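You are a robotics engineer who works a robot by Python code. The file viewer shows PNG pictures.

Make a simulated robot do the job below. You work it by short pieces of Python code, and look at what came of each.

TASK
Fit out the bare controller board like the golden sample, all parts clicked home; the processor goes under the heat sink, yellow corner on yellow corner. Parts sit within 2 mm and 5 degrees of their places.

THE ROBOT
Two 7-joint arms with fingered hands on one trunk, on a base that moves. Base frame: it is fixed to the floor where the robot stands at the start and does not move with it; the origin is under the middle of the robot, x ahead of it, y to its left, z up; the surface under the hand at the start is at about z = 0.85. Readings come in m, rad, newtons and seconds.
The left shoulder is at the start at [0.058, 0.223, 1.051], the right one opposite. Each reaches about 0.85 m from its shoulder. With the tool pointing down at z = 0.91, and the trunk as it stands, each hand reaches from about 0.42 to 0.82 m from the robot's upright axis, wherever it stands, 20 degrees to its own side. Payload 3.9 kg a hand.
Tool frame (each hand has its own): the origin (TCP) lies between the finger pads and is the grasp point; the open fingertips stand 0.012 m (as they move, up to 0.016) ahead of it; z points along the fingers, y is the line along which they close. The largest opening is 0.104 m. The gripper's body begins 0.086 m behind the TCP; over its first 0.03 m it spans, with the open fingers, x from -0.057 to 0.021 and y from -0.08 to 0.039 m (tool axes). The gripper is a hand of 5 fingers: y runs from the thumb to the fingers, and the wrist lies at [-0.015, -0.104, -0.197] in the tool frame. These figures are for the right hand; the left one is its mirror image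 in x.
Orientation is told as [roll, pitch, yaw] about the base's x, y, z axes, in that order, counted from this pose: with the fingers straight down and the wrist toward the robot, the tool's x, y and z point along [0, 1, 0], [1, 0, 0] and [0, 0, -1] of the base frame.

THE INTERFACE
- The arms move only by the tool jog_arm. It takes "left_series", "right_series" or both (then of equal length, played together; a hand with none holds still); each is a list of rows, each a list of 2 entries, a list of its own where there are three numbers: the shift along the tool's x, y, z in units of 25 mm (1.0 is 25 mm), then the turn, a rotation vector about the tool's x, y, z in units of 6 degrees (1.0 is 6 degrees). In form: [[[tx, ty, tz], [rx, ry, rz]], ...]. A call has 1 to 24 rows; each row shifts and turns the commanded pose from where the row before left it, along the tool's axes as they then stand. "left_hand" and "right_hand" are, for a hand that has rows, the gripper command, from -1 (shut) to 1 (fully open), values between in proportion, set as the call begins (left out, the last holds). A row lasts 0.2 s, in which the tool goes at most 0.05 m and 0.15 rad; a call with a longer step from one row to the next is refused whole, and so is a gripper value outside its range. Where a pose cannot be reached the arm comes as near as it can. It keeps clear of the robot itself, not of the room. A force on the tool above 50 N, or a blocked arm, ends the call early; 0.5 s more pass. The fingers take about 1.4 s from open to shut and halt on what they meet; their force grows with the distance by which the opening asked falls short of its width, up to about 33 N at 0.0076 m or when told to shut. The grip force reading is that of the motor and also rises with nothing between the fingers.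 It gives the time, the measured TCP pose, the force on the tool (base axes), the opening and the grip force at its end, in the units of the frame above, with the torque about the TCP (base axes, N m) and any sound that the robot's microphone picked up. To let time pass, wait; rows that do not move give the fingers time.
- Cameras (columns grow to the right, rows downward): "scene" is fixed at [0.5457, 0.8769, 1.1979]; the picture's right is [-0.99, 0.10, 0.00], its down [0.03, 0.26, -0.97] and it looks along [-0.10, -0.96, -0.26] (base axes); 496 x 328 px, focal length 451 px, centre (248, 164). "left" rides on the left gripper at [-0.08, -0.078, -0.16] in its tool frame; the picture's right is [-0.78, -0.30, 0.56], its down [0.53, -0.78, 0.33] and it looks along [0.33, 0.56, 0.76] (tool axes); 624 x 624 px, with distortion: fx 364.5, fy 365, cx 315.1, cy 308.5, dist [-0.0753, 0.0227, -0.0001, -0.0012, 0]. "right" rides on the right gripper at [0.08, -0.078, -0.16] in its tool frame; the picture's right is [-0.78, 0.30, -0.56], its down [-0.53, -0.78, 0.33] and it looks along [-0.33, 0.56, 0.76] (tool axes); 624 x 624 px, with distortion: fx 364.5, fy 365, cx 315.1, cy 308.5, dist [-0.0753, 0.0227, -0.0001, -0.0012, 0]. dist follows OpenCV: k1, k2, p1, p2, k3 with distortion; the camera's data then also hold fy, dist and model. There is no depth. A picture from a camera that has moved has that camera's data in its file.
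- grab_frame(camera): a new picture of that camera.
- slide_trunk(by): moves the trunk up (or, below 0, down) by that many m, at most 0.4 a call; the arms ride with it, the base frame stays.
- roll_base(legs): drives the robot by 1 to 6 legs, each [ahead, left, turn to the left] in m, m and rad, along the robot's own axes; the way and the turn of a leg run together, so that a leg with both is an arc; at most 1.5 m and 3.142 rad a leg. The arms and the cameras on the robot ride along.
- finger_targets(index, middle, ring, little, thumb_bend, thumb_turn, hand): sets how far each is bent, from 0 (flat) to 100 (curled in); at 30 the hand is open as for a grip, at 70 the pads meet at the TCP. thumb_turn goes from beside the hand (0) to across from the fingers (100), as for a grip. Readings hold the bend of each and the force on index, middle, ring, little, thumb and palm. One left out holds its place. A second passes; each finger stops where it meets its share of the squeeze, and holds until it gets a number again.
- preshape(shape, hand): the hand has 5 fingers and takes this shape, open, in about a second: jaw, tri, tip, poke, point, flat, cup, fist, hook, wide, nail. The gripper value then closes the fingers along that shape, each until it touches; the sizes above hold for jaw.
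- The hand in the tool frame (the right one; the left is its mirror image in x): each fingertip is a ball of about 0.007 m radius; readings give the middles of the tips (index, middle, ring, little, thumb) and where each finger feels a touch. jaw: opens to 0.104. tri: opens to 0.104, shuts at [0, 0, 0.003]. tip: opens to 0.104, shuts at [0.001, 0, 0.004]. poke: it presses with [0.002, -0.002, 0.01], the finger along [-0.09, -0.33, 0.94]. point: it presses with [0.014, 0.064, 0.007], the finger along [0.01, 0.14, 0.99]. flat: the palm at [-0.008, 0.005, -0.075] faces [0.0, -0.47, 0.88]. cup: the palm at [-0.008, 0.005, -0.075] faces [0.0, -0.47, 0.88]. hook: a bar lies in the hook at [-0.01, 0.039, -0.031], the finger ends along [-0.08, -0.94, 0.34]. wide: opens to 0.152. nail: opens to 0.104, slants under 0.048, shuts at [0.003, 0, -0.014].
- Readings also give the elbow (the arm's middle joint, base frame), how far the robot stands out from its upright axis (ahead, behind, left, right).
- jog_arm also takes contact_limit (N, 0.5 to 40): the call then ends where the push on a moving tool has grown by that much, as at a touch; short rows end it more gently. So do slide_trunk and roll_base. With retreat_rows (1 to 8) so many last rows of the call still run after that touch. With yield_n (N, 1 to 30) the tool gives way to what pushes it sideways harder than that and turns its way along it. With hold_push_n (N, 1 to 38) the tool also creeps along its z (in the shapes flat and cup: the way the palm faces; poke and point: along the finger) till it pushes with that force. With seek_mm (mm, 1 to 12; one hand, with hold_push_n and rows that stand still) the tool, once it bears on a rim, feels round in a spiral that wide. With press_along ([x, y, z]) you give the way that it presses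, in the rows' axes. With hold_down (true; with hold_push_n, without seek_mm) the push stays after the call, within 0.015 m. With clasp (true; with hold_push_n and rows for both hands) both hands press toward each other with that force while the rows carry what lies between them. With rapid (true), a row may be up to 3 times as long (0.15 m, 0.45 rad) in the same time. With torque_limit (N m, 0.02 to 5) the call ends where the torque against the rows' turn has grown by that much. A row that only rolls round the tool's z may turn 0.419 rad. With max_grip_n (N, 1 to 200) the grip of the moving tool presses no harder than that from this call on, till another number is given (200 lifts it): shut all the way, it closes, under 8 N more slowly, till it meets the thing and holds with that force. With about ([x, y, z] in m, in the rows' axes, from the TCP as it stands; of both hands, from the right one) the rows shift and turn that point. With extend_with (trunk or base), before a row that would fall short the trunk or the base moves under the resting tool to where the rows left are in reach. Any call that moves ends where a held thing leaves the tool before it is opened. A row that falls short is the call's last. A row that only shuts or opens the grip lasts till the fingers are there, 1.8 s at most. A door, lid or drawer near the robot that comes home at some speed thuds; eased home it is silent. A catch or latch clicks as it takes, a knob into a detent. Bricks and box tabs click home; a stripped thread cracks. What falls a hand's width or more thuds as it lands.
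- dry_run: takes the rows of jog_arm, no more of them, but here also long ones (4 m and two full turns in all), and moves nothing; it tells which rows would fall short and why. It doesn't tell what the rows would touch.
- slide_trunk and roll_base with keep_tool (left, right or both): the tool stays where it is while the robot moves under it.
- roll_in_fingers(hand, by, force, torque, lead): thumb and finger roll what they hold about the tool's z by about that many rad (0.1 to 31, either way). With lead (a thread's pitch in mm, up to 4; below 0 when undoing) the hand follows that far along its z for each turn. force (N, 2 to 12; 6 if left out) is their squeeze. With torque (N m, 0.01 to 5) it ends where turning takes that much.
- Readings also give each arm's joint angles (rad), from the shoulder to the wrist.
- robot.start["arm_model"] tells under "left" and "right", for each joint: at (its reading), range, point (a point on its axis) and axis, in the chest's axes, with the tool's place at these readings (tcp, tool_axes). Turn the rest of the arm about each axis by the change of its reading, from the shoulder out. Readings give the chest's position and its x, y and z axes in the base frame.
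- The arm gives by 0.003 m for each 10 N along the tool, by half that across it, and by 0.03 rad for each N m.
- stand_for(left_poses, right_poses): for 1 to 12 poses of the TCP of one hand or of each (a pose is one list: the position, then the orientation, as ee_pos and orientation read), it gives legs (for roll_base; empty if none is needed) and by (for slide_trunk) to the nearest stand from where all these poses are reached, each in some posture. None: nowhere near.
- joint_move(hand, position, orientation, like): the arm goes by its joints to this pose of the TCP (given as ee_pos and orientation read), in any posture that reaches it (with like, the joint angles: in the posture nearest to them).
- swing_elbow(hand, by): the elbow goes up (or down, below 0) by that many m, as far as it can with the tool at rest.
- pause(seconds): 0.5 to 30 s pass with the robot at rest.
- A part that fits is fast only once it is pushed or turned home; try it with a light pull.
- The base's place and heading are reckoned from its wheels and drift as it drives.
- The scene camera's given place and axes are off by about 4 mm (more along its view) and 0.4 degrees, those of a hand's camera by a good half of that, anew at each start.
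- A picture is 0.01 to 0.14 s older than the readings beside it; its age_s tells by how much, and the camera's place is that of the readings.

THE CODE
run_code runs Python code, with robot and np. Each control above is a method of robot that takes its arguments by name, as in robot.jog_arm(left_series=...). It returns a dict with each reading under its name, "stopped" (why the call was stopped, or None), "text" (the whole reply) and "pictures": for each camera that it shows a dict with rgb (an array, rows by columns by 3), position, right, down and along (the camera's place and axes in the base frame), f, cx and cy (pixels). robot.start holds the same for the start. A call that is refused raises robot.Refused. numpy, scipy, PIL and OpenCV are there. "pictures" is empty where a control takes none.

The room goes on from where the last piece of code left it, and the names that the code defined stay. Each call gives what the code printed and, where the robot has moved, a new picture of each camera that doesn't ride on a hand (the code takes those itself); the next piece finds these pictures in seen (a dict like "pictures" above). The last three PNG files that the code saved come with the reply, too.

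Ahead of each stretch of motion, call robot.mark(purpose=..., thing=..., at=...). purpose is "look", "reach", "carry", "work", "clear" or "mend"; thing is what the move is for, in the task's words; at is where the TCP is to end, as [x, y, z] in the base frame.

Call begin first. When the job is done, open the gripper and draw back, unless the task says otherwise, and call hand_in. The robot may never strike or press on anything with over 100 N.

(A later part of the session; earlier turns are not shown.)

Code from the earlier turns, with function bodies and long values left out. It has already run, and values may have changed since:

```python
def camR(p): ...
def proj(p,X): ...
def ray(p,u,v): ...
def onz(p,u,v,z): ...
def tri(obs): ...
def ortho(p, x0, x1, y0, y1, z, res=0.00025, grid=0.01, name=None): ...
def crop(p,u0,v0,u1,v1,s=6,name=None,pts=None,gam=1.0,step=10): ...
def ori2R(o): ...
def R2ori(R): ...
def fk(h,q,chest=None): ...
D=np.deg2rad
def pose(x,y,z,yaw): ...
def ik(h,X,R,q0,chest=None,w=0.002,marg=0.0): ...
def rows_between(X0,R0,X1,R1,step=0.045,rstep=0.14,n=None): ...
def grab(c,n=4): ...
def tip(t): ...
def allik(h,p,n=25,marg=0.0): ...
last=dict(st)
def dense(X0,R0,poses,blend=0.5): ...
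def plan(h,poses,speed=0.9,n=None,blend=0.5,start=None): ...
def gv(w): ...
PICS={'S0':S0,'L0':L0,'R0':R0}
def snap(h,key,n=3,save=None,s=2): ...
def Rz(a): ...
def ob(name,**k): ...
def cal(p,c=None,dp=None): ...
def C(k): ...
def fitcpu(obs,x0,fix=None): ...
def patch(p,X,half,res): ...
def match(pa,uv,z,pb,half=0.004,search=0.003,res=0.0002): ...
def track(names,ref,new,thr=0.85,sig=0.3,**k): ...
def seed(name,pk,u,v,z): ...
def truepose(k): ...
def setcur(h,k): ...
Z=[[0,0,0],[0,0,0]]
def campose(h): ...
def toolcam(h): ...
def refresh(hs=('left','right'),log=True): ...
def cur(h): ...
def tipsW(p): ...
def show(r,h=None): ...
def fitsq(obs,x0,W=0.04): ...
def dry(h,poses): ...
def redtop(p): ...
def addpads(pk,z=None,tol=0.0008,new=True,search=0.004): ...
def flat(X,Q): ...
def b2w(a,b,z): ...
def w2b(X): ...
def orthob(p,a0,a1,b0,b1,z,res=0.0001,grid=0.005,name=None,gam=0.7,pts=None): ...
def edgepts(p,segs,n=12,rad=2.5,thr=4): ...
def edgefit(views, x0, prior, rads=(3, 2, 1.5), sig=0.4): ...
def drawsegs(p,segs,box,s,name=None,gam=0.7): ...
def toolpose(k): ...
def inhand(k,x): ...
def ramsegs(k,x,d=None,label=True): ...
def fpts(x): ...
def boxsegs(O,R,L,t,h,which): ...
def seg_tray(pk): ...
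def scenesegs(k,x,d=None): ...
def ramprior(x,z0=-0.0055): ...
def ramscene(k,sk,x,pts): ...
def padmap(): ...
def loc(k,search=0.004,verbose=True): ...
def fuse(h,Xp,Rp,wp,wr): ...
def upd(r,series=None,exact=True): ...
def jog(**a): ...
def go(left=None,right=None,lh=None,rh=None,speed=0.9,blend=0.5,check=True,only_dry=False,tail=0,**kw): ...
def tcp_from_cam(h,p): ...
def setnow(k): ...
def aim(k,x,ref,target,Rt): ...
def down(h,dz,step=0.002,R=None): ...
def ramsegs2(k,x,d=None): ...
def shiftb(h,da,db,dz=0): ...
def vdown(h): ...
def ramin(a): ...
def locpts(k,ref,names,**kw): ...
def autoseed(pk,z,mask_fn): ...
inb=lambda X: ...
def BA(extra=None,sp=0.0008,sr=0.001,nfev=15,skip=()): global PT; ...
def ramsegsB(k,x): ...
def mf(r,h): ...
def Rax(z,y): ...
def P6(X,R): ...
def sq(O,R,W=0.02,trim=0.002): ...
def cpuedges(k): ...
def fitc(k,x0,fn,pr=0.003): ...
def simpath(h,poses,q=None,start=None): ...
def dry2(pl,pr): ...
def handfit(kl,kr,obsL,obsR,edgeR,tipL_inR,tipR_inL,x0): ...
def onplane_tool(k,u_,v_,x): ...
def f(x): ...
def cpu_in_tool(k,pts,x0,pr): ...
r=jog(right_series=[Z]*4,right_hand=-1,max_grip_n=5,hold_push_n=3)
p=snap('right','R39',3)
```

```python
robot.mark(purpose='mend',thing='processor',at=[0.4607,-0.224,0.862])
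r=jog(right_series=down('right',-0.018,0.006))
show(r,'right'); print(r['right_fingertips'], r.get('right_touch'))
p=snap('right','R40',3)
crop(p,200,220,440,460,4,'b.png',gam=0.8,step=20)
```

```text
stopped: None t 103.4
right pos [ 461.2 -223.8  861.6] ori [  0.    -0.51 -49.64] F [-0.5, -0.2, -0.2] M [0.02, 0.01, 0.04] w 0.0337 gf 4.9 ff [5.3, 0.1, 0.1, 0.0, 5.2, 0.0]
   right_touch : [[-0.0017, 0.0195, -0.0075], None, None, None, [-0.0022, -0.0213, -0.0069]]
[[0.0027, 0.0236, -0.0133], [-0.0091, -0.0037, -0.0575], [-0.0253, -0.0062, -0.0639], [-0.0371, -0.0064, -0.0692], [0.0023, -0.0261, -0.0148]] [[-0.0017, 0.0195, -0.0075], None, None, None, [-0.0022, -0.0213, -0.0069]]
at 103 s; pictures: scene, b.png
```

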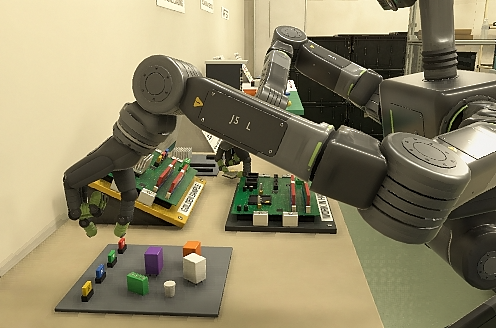

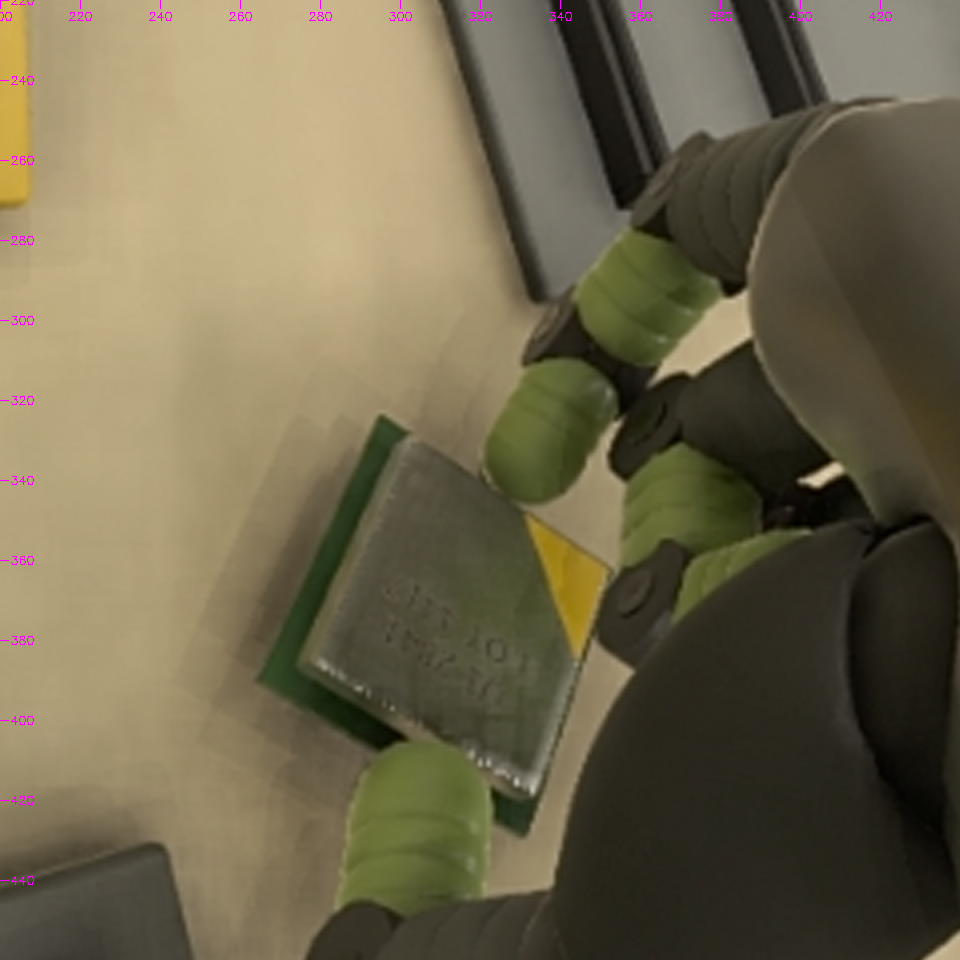

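```python
crop(PICS['R39'],255,315,365,440,9,'a.png',gam=0.6,step=10)
crop(PICS['R40'],255,315,365,440,9,'b.png',gam=0.6,step=10)
p=snap('right','R41',5)
crop(p,255,315,365,440,9,'c.png',gam=0.6,step=10)
```

```text
at 103 s; pictures: a.png, b.png, c.png
```

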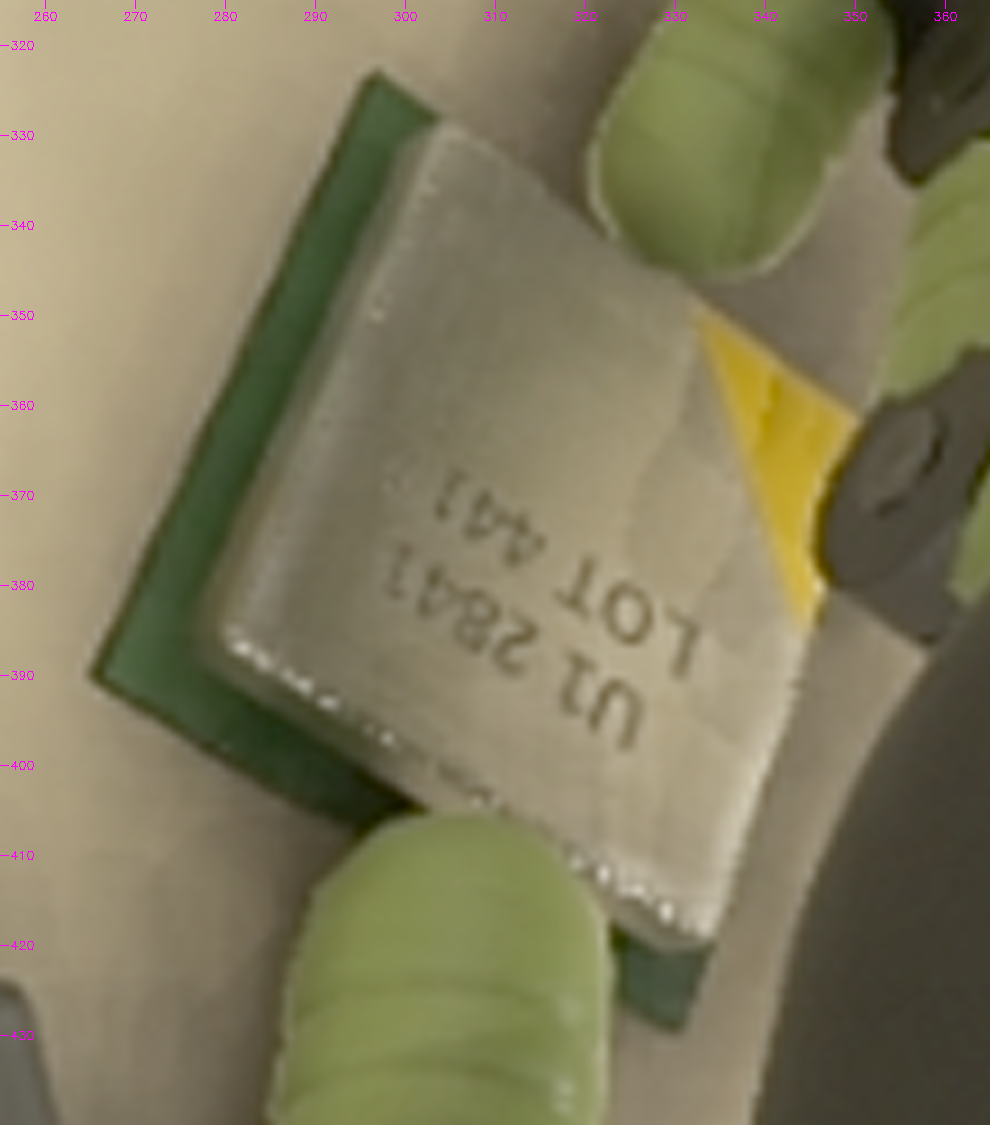

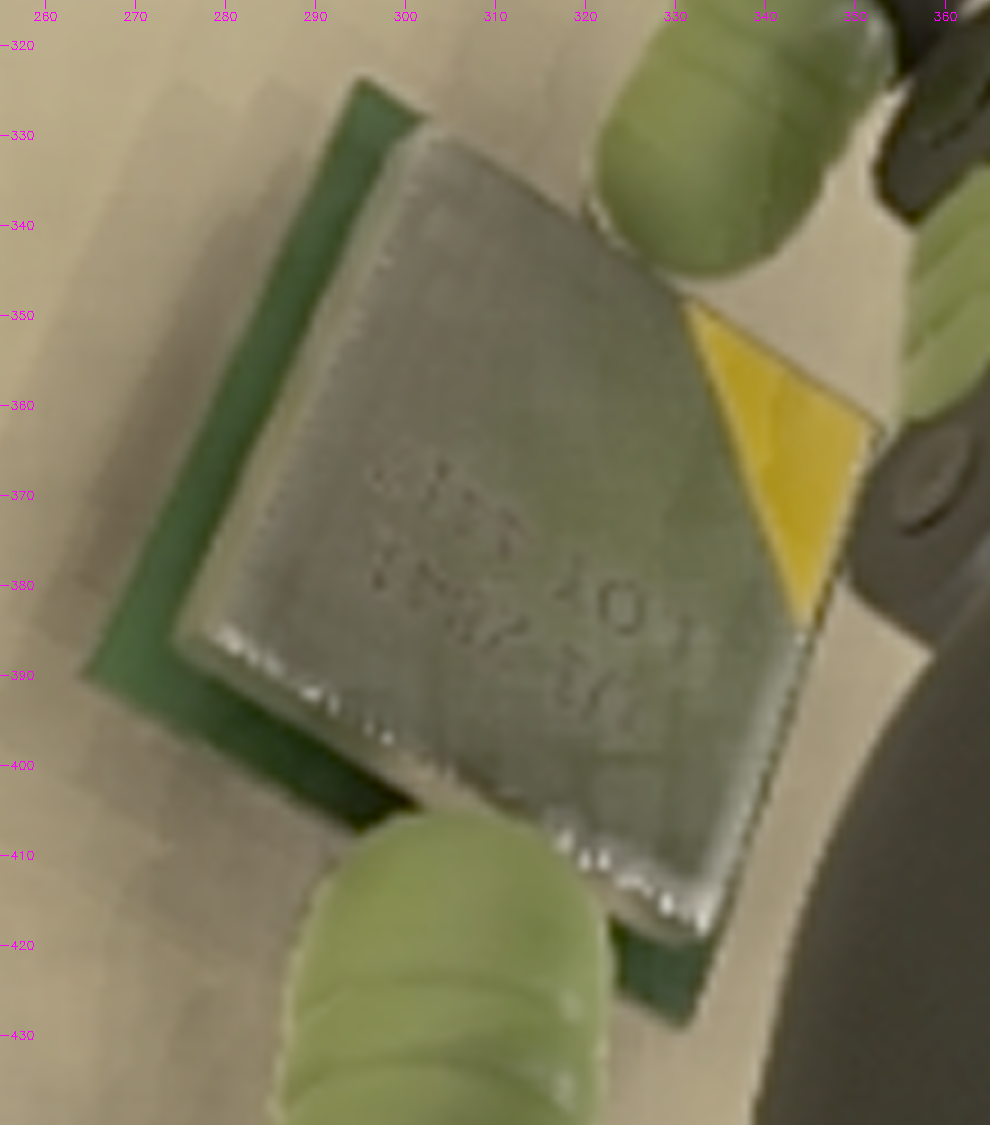

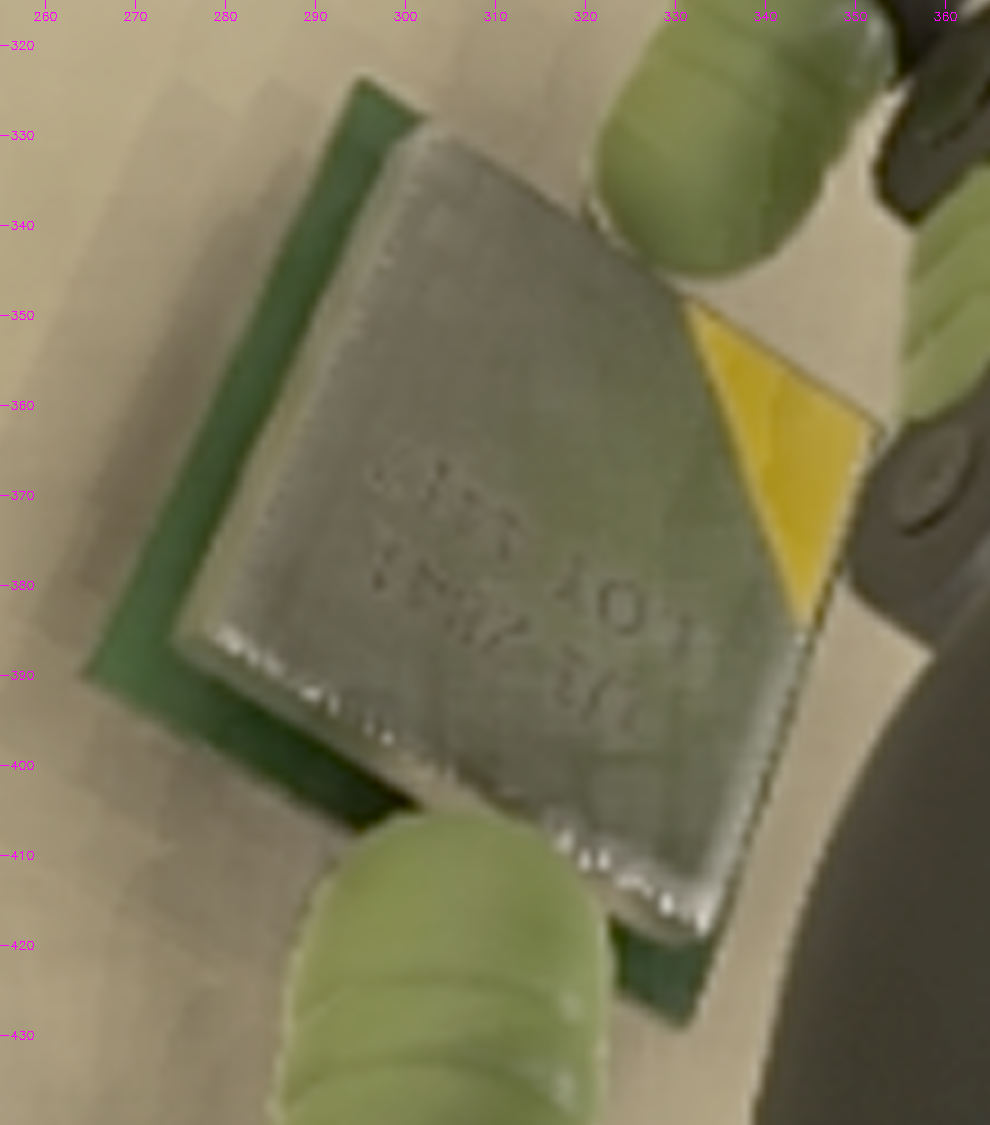

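```python
H=0.02
pts39=[((H,H,0.002),(296.6,322.7)),((H,-H,0),(264.8,390.3)),((-H,-H,0),(330.9,429.9))]
pts40=[((H,H,0.002),(295.0,323.3)),((H,-H,0),(264.0,390.4)),((-H,-H,0),(331.0,429.6))]
x0=np.array([0.0012,-0.001,-0.005,0,0,0])
x39=cpu_in_tool('R39',pts39,x0,np.array([.002,.002,.0007,.02,.02,.1]))
x40=cpu_in_tool('R40',pts40,x39,np.array([.001,.0007,.0007,.02,.2,.1]))
# lid features: yellow triangle corners -> model from R39, refit in R40
def onplane_part(k,x,uv,h):
    O,R=inhand(k,x); c=C(k); d=ray(c,*uv) if True else None
    return O,R,d
```

```text
R39 [ 1.6  0.3 -6. ] [ 1.2 -1.5  2.3] [ 0.4  0.5  0.4  0.6 -1.  -0.9  0.2  0.6 -1.4  1.1 -1.3  0.4]
R40 [ 1.9  0.1 -6. ] [ 2.2 -3.5  2.4] [ 0.6  0.1 -0.3  0.4 -0.1 -0.6  0.3 -0.3 -0.   0.9 -0.2  0. ]
at 103 s; pictures: none, as the robot has not moved
```

```python
xc=x40.copy()
def Ryaw(y): return ori2R([0,0,D(y)])
SK=b2w(0.0325,0.04875,0.8865)
def cpu_aim(x,dz,level=True):
    xx=x.copy()
    if level: xx[3:5]=0
    return aim(None,xx,(0,0,0),SK+np.array([0,0,dz]),Ryaw(-190))
P=cpu_aim(xc,0.014); print(np.round(P[:3],4),np.rad2deg(P[3:]))
yf=np.rad2deg(P[5]); yf=yf-360 if yf>0 else yf
path=[pose(0.461,-0.222,0.900,-55),pose(0.452,-0.17,0.925,-90),pose(0.44,-0.08,0.927,-135),pose(P[0]+0.002,P[1]-0.008,0.922,yf+8),pose(P[0],P[1],P[2],yf)]
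print(simpath('right',path))
go(right=path,speed=0.7,only_dry=True)
```

```text
[0.4258 0.0142 0.8945] [  0.       0.     172.3927]
{'q': array([ 2.18,  0.03, -2.14,  1.27, -0.38,  1.55,  1.02]), 'elbow': array([ 0.36 , -0.218,  1.18 ]), 'wrist': array([0.531, 0.015, 1.092]), 'lowest_elbow': np.float64(1.18), 'err': np.float64(0.0)}
25 rows: every row is in reach
right fingertips at the last pose, as now bent (base frame): [[0.402, 0.016, 0.908], [0.43, 0.023, 0.952], [0.435, 0.038, 0.959], [0.437, 0.05, 0.964], [0.451, 0.009, 0.91]]
at 103 s; pictures: scene
```

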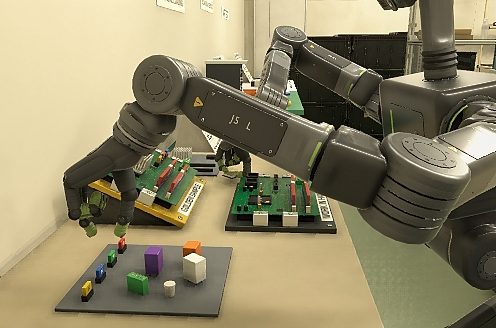

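```python
robot.mark(purpose='carry',thing='processor',at=[round(v,4) for v in P[:3]])
r=go(right=path,speed=0.74)
print(r['right_fingertips'], r.get('right_touch'))
p=snap('right','R42',5,save='a.png')
crop(p,230,290,400,460,6,'b.png',gam=0.6,step=10)
loc('R42')
```

```text
stopped: None t 108.4
right pos [425.4  13.7 896.1] ori [ -0.13  -0.34 172.1 ] F [-0.7, -0.1, -0.6] M [-0.01, -0.02, 0.02] w 0.0337 gf 5.0 ff [5.0, 0.0, 0.0, 0.0, 5.0, 0.0]
   right_touch : [[-0.0016, 0.0187, -0.0067], None, None, None, [-0.0019, -0.0211, -0.0072]]
[[0.0027, 0.0236, -0.0133], [-0.0091, -0.0037, -0.0575], [-0.0253, -0.0062, -0.0639], [-0.0371, -0.0064, -0.0692], [0.0023, -0.0261, -0.0148]] [[-0.0016, 0.0187, -0.0067], None, None, None, [-0.0019, -0.0211, -0.0072]]
loc R42 31 of 66 shift [-1.2 -0.4 -0. ] dp [ 1.2  0.3  0.2  0.2 -0.2 -0.7] rms px 0.13
at 108 s; pictures: scene, a.png, b.png
```

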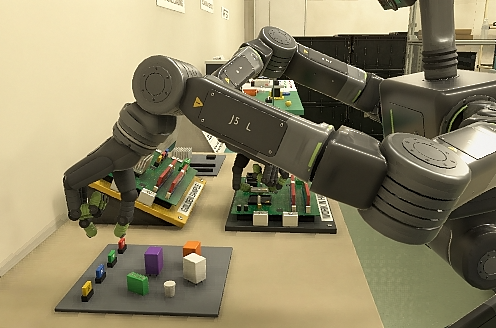

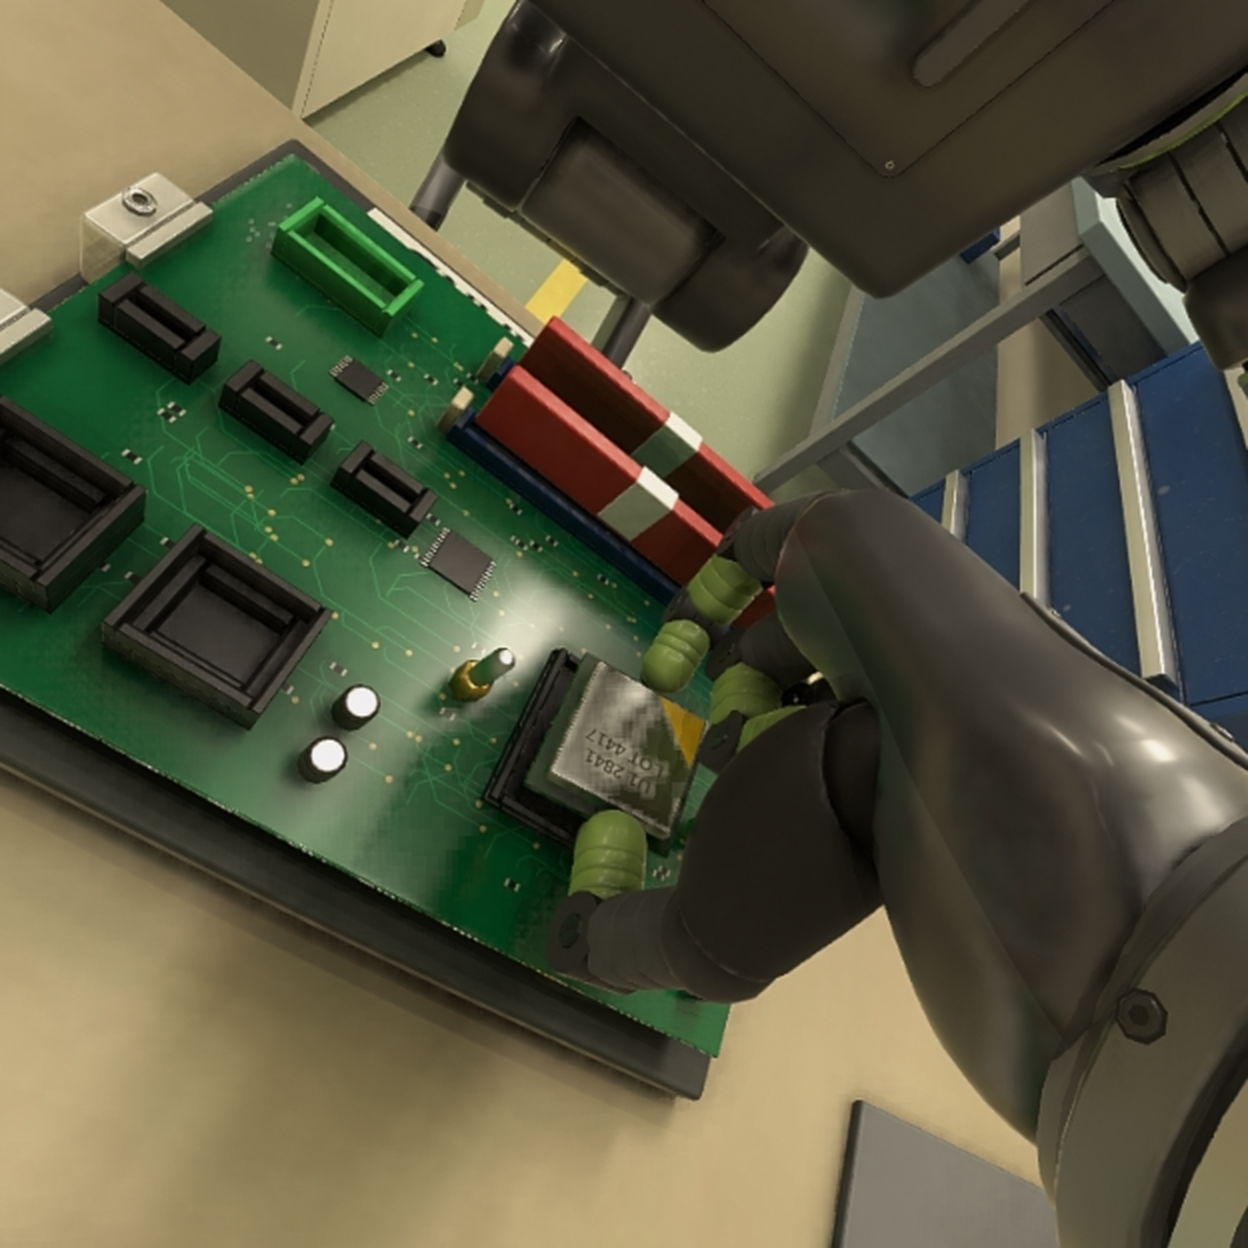

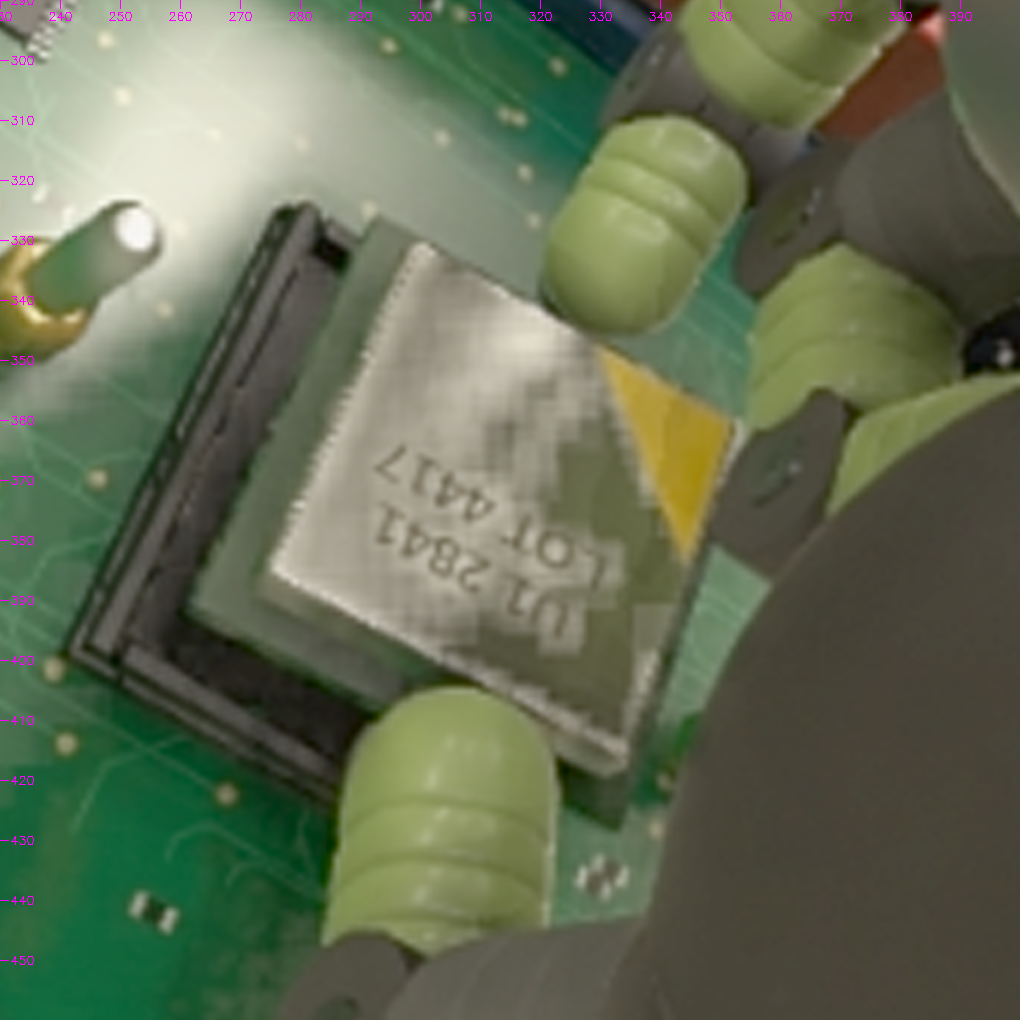

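```python
setnow('R42')
crop(PICS['R42'],255,315,365,440,9,'b.png',gam=0.55,step=10)
pts42=[((H,H,0.002),(292.8,325.5)),((H,-H,0),(261.2,391.8)),((-H,-H,0),(333.0,428.6))]
x42=cpu_in_tool('R42',pts42,x40,np.array([.001,.0007,.0007,.03,.4,.1]))
c=C('R42')
sq=lambda h,z:[b2w(0.0325+i*h,0.04875+j*h,z) for i,j in((1,1),(1,-1),(-1,-1),(-1,1))]
crop(c,230,310,360,440,8,'c.png',gam=0.55,pts=sq(0.0233,0.8865)+sq(0.0233,0.8812)+[b2w(0.0325,0.0078,0.906)])
O,R=inhand('R42',x42); print(w2b(O)*1000, np.rad2deg(R2ori(R)))
```

```text
R42 [ 1.8  0.1 -5.7] [  2.1 -12.1   2.9] [-0.1 -0.2 -0.1 -0.1  0.2  0.3 -0.1 -0.   0.4 -0.1 -0.4  0.1]
[ 33.8903  47.8287 902.0851] [-12.261    1.4361 169.0678]
at 108 s; pictures: b.png, c.png
```

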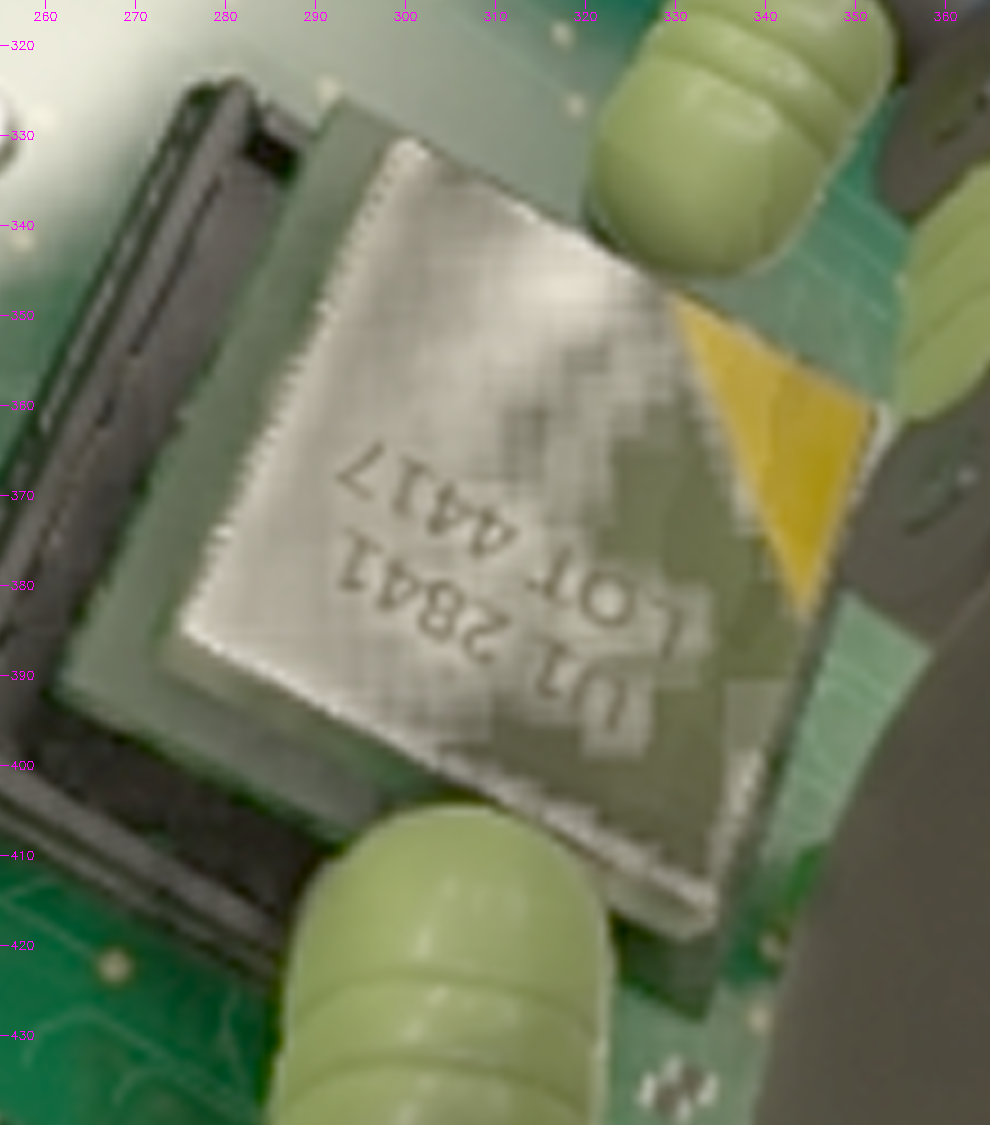

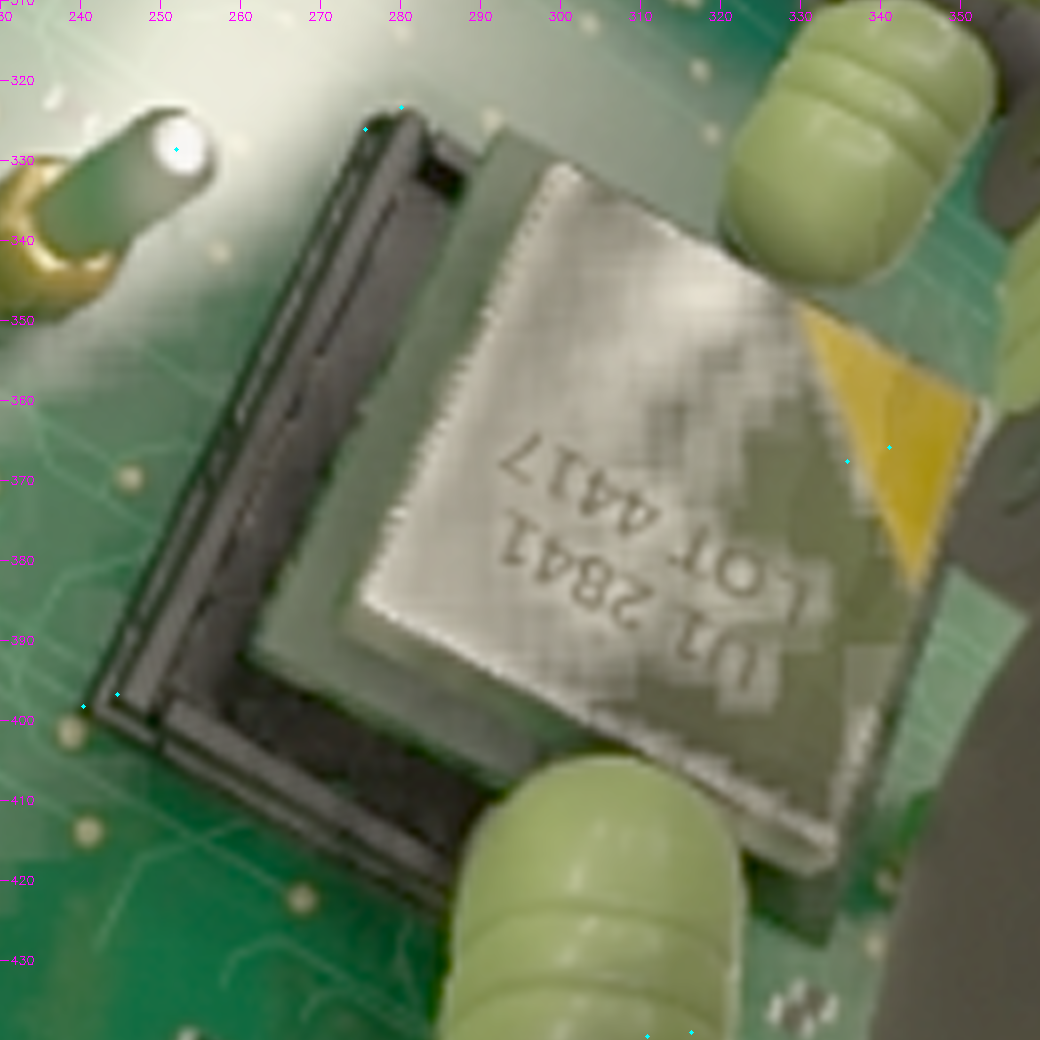

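```python
xl=x42.copy(); xl[3:5]=0; xl[5]=D(2.6); xl[0]=0.0019
SK=b2w(0.0325,0.0489,0.8865)
P=aim(None,xl,(0,0,0),SK+np.array([0,0,0.007]),Ryaw(-190))
robot.mark(purpose='carry',thing='processor',at=[round(v,4) for v in P[:3]])
r=go(right=[P],speed=0.15)
p=snap('right','R43',5)
loc('R43'); setnow('R43')
c=C('R43')
crop(c,240,305,365,440,8,'c.png',gam=0.55,pts=sq(0.0233,0.8865)+sq(0.0233,0.8812))
print(w2b(toolpose('R43')[0])*1000,np.rad2deg(R2ori(toolpose('R43')[1])), 'target',w2b(np.array(P[:3]))*1000,np.rad2deg(P[3:]))
```

```text
stopped: None t 109.2
right pos [425.6  14.5 887.5] ori [ -0.04   0.03 172.63] F [1.1, -0.6, -0.4] M [-0.02, -0.05, 0.0] w 0.0337 gf 4.9 ff [5.0, 0.0, 0.0, 0.1, 5.1, 0.1]
   right_touch : [[-0.0018, 0.0185, -0.0066], None, None, None, [-0.0026, -0.0217, -0.0066]]
loc R43 31 of 61 shift [-0.9  1.3 -0. ] dp [ 1.1 -1.3  0.4 -0.3  0.1  0.1] rms px 0.12
[ 32.2199  49.749  886.6464] [ -0.0903   0.0554 172.7048] target [ 32.4892  50.8015 887.8139] [  0.    0.  172.6]
at 109 s; pictures: scene, c.png
```

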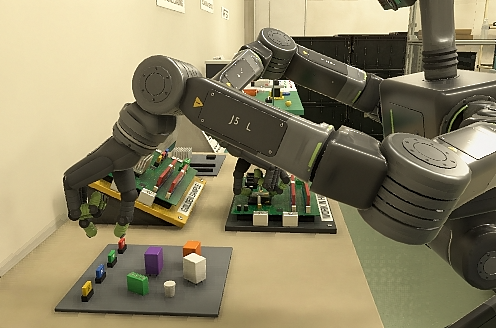

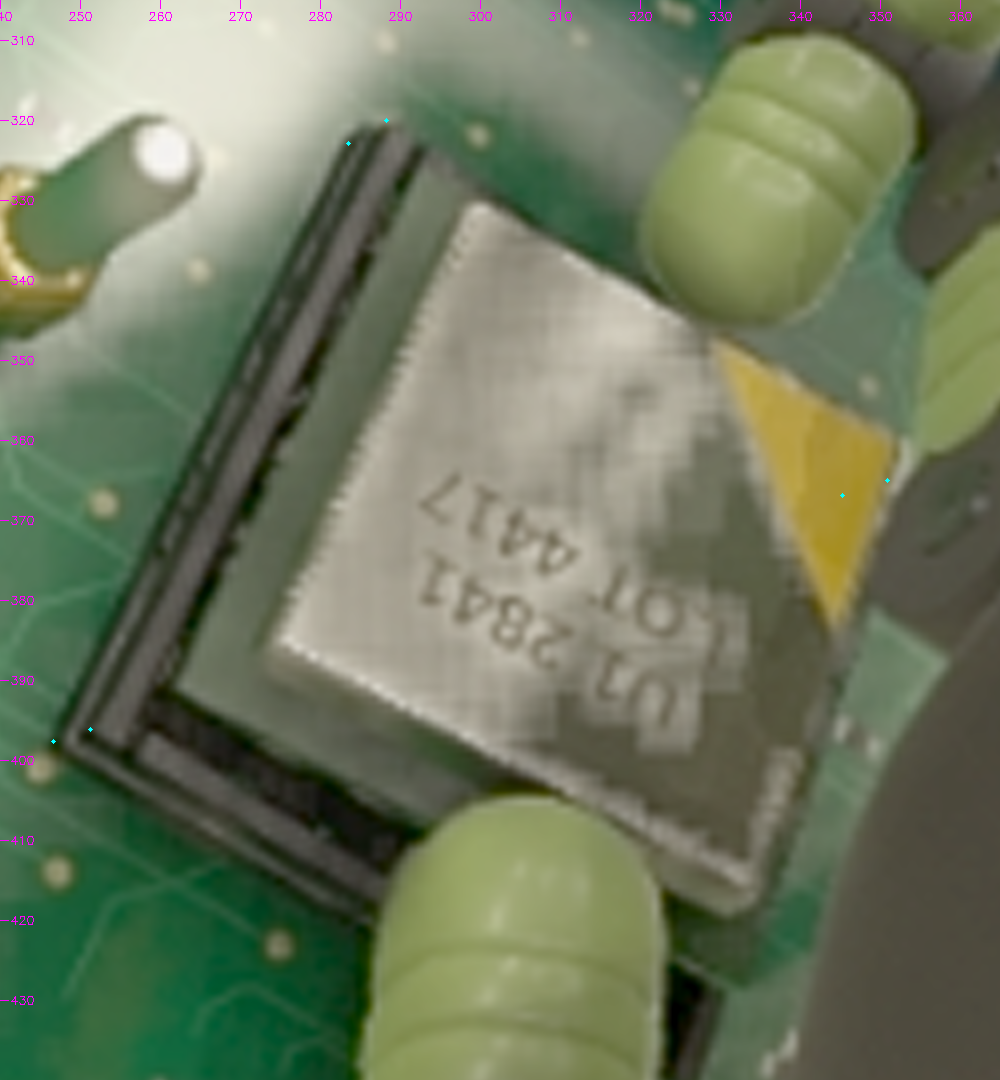

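```python
robot.mark(purpose='carry',thing='processor',at=[0.426,0.0145,0.880])
rows=[shiftb('right',0.0003,0.0011,0)]+down('right',0.009,0.0015)
r=jog(right_series=rows,contact_limit=2.5)
show(r,'right')
p=snap('right','R44',5)
loc('R44'); setnow('R44')
c=C('R44')
crop(c,240,305,365,440,8,'c.png',gam=0.55,pts=sq(0.0233,0.8865)+sq(0.0233,0.8812))
print(w2b(toolpose('R44')[0])*1000,np.rad2deg(R2ori(toolpose('R44')[1])))
```

```text
stopped: stopped in row 7 (right hand): the force on the tool changed by as much as was asked; the commanded pose now lies on the row's line, as far along as the tool got t 111.2
right pos [424.9  15.4 881.8] ori [ -0.15   0.07 172.65] F [0.3, -0.2, 0.4] M [-0.02, 0.04, -0.03] w 0.0337 gf 4.9 ff [6.5, 0.0, 0.0, 0.0, 5.7, 0.0]
   right_touch : [[-0.0003, 0.0186, -0.0065], None, None, None, [-0.0024, -0.0209, -0.007]]
   stopped in row 7 (right hand) : the force on the tool changed by as much as was asked; the commanded pose now lies on the row's line, as far along as the tool got
loc R44 34 of 62 shift [-1.1  0.3 -0. ] dp [ 1.5 -0.3  0.6 -0.3  0.   0.5] rms px 0.09
[ 33.1575  51.2183 881.5433] [ -0.1576   0.0186 172.6358]
at 111 s; pictures: scene, c.png
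```

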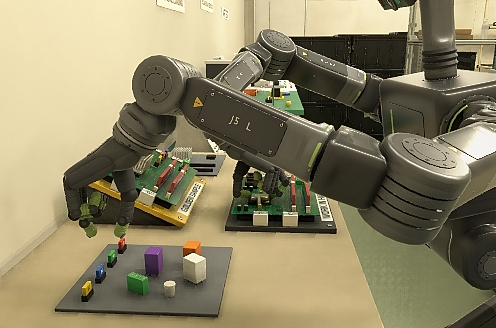

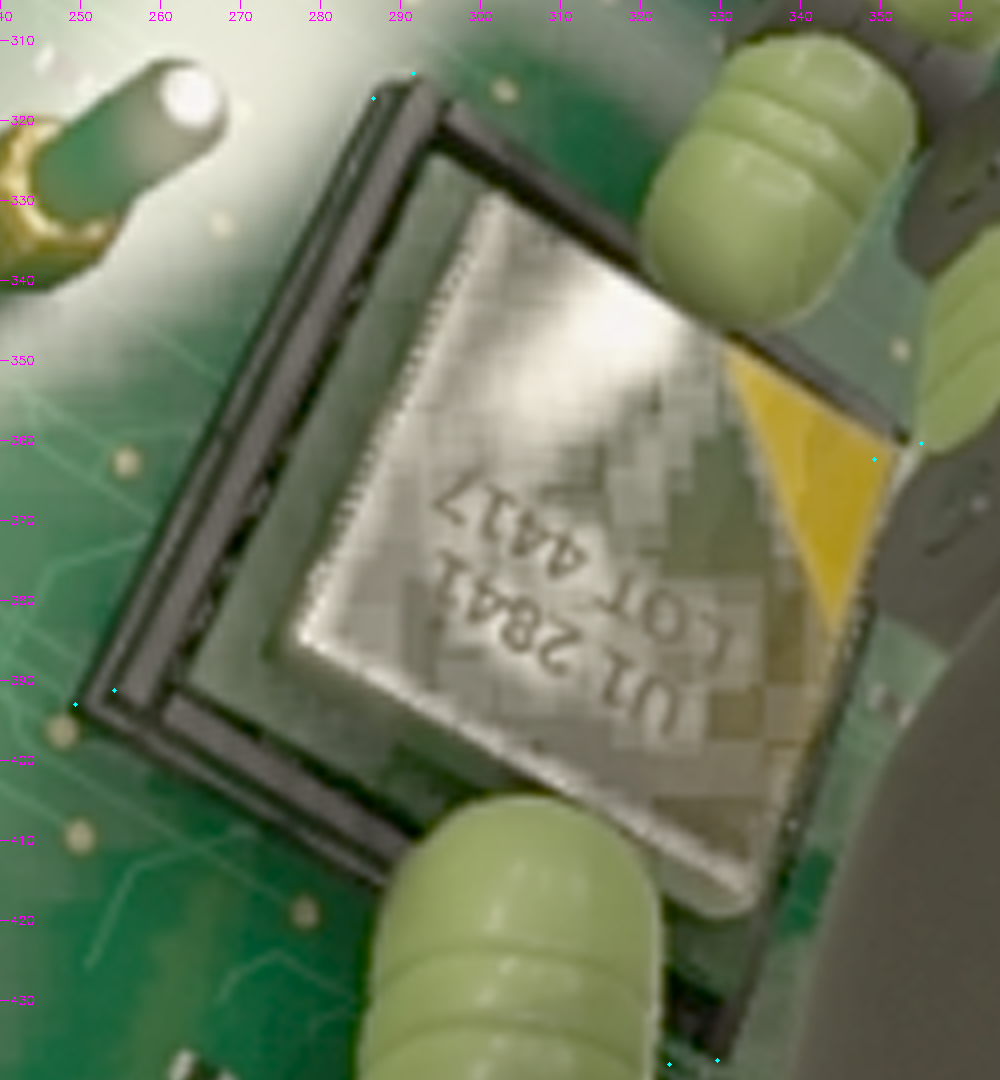

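```python
crop(PICS['R44'],255,315,365,445,9,'b.png',gam=0.45,step=10)
pts44=[((H,H,0.002),(294.2,324.0)),((H,-H,0),(263.3,390.6)),((-H,-H,0),(332.3,429.5))]
x44=cpu_in_tool('R44',pts44,x42,np.array([.0007,.0007,.0005,.03,.4,.1]))
O,R=inhand('R44',x44); print(w2b(O)*1000, np.rad2deg(R2ori(R)))
```

```text
R44 [ 1.8  0.1 -6. ] [ 3.  -6.3  2.7] [ 0.4  0.5 -0.1  0.3 -0.4 -0.7 -0.  -0.  -0.6  0.5  0.3 -0. ]
[ 33.1732  49.3784 887.5039] [ -6.492    2.8948 169.7605]
at 111 s; pictures: b.png
```

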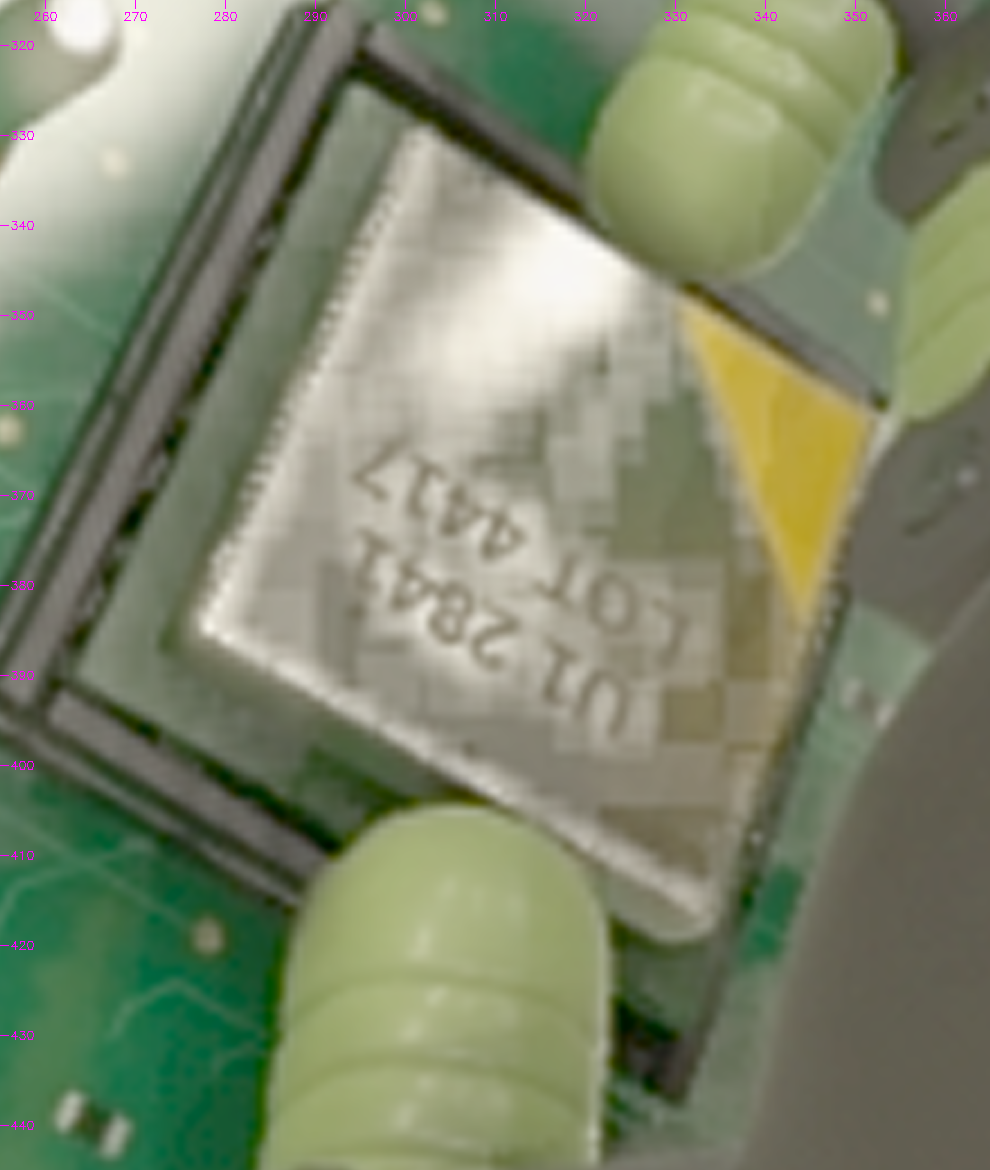

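```python
robot.mark(purpose='clear',thing='processor',at=[0.425,0.015,0.893])
rows=[shiftb('right',-0.0005,-0.0004,0),Z,Z]+down('right',-0.012,0.006)
r=jog(right_series=rows,right_hand=gv(0.042))
show(r,'right')
p=snap('right','R45',5)
loc('R45'); setnow('R45')
c=C('R45')
crop(c,230,305,365,450,7,'c.png',gam=0.55,pts=sq(0.0233,0.8865)+sq(0.02,0.886))
print(w2b(toolpose('R45')[0])*1000,np.rad2deg(R2ori(toolpose('R45')[1])))
```

```text
stopped: None t 113.6
right pos [426.   14.5 892.8] ori [ -0.16   0.06 172.63] F [-0.5, 0.2, -0.2] M [-0.02, -0.02, 0.02] w 0.0421 gf 0.0 ff [0.0, 0.1, 0.0, 0.0, 0.0, 0.0]
loc R45 37 of 67 shift [ 0.5  0.2 -0. ] dp [-0.2 -0.2  0.3 -0.2  0.4  0.1] rms px 0.09
[ 32.9146  50.7658 891.1946] [ -0.1082   0.1187 172.662 ]
at 114 s; pictures: scene, c.png
```

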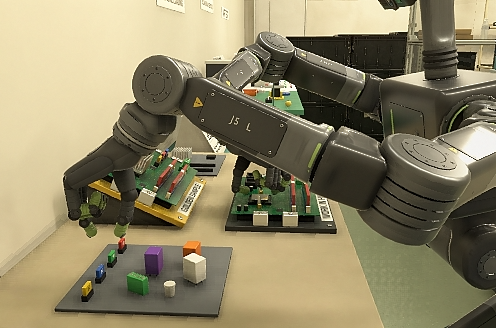

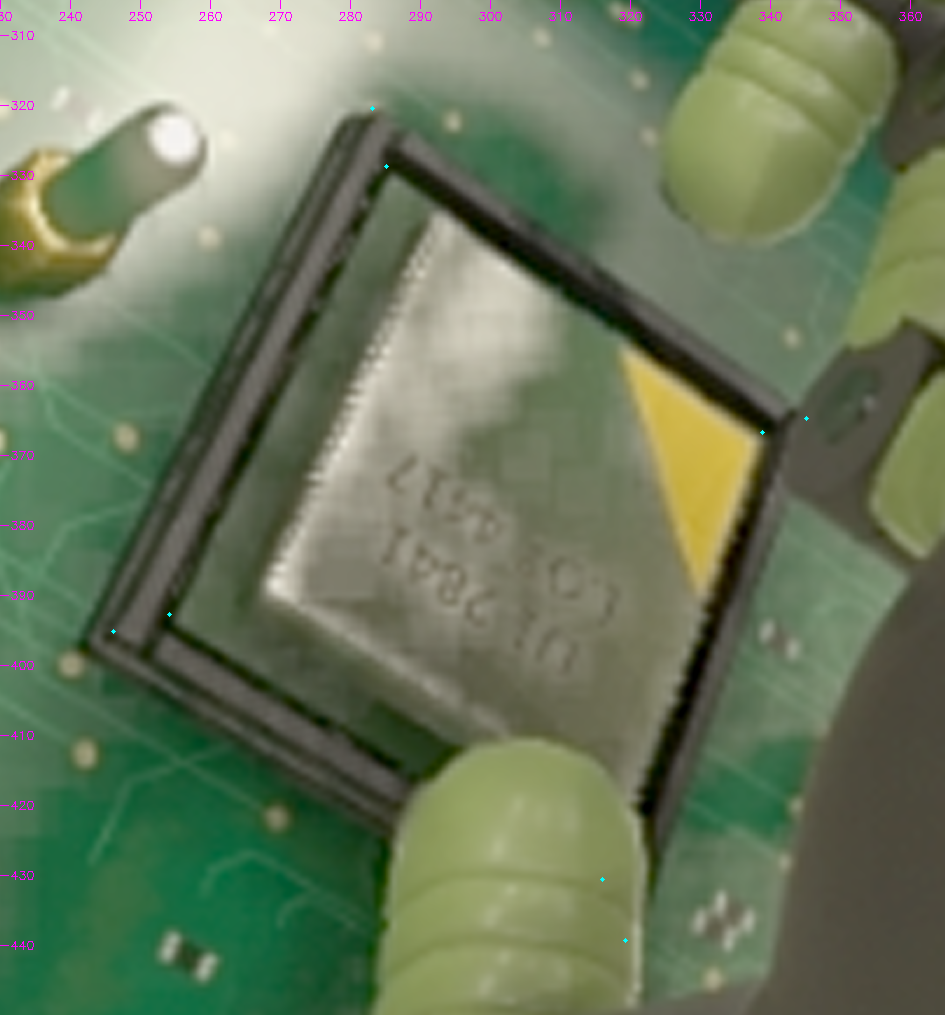

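```python
robot.mark(purpose='work',thing='processor',at=[0.426,0.0145,0.884])
r=jog(right_series=[Z]*8,right_hand=gv(0.001),hold_push_n=12)
show(r,'right'); print(r['right_fingertips'])
p=snap('right','R46',5)
loc('R46'); setnow('R46')
c=C('R46')
crop(c,240,305,375,450,7,'c.png',gam=0.55,pts=sq(0.0233,0.8865)+sq(0.02,0.886))
print(w2b(toolpose('R46')[0])*1000,np.rad2deg(R2ori(toolpose('R46')[1])))
```

```text
stopped: None t 117.4
right pos [423.8  16.  882.6] ori [ -0.17  -0.04 172.62] F [-1.5, 1.2, 11.2] M [-0.12, 0.04, -0.04] w 0.0 gf 4.9 ff [15.6, 0.0, 0.1, 0.0, 0.1, 0.0]
   right_mean force : [-1.06, 0.69, 9.06]
   right_touch : [[0.0068, 0.0027, -0.01], None, None, None, None]
[[0.0048, 0.002, -0.015], [-0.0094, -0.0029, -0.0565], [-0.0256, -0.0048, -0.0639], [-0.0358, -0.0056, -0.0694], [0.0027, -0.0077, -0.0157]]
loc R46 33 of 63 shift [ 1. -0. -0.] dp [-0.6 -0.1  0.6 -0.1  0.2 -0.2] rms px 0.1
[ 31.1541  51.2582 883.1032] [ -0.109   -0.0836 172.6597]
at 117 s; pictures: scene, c.png
```

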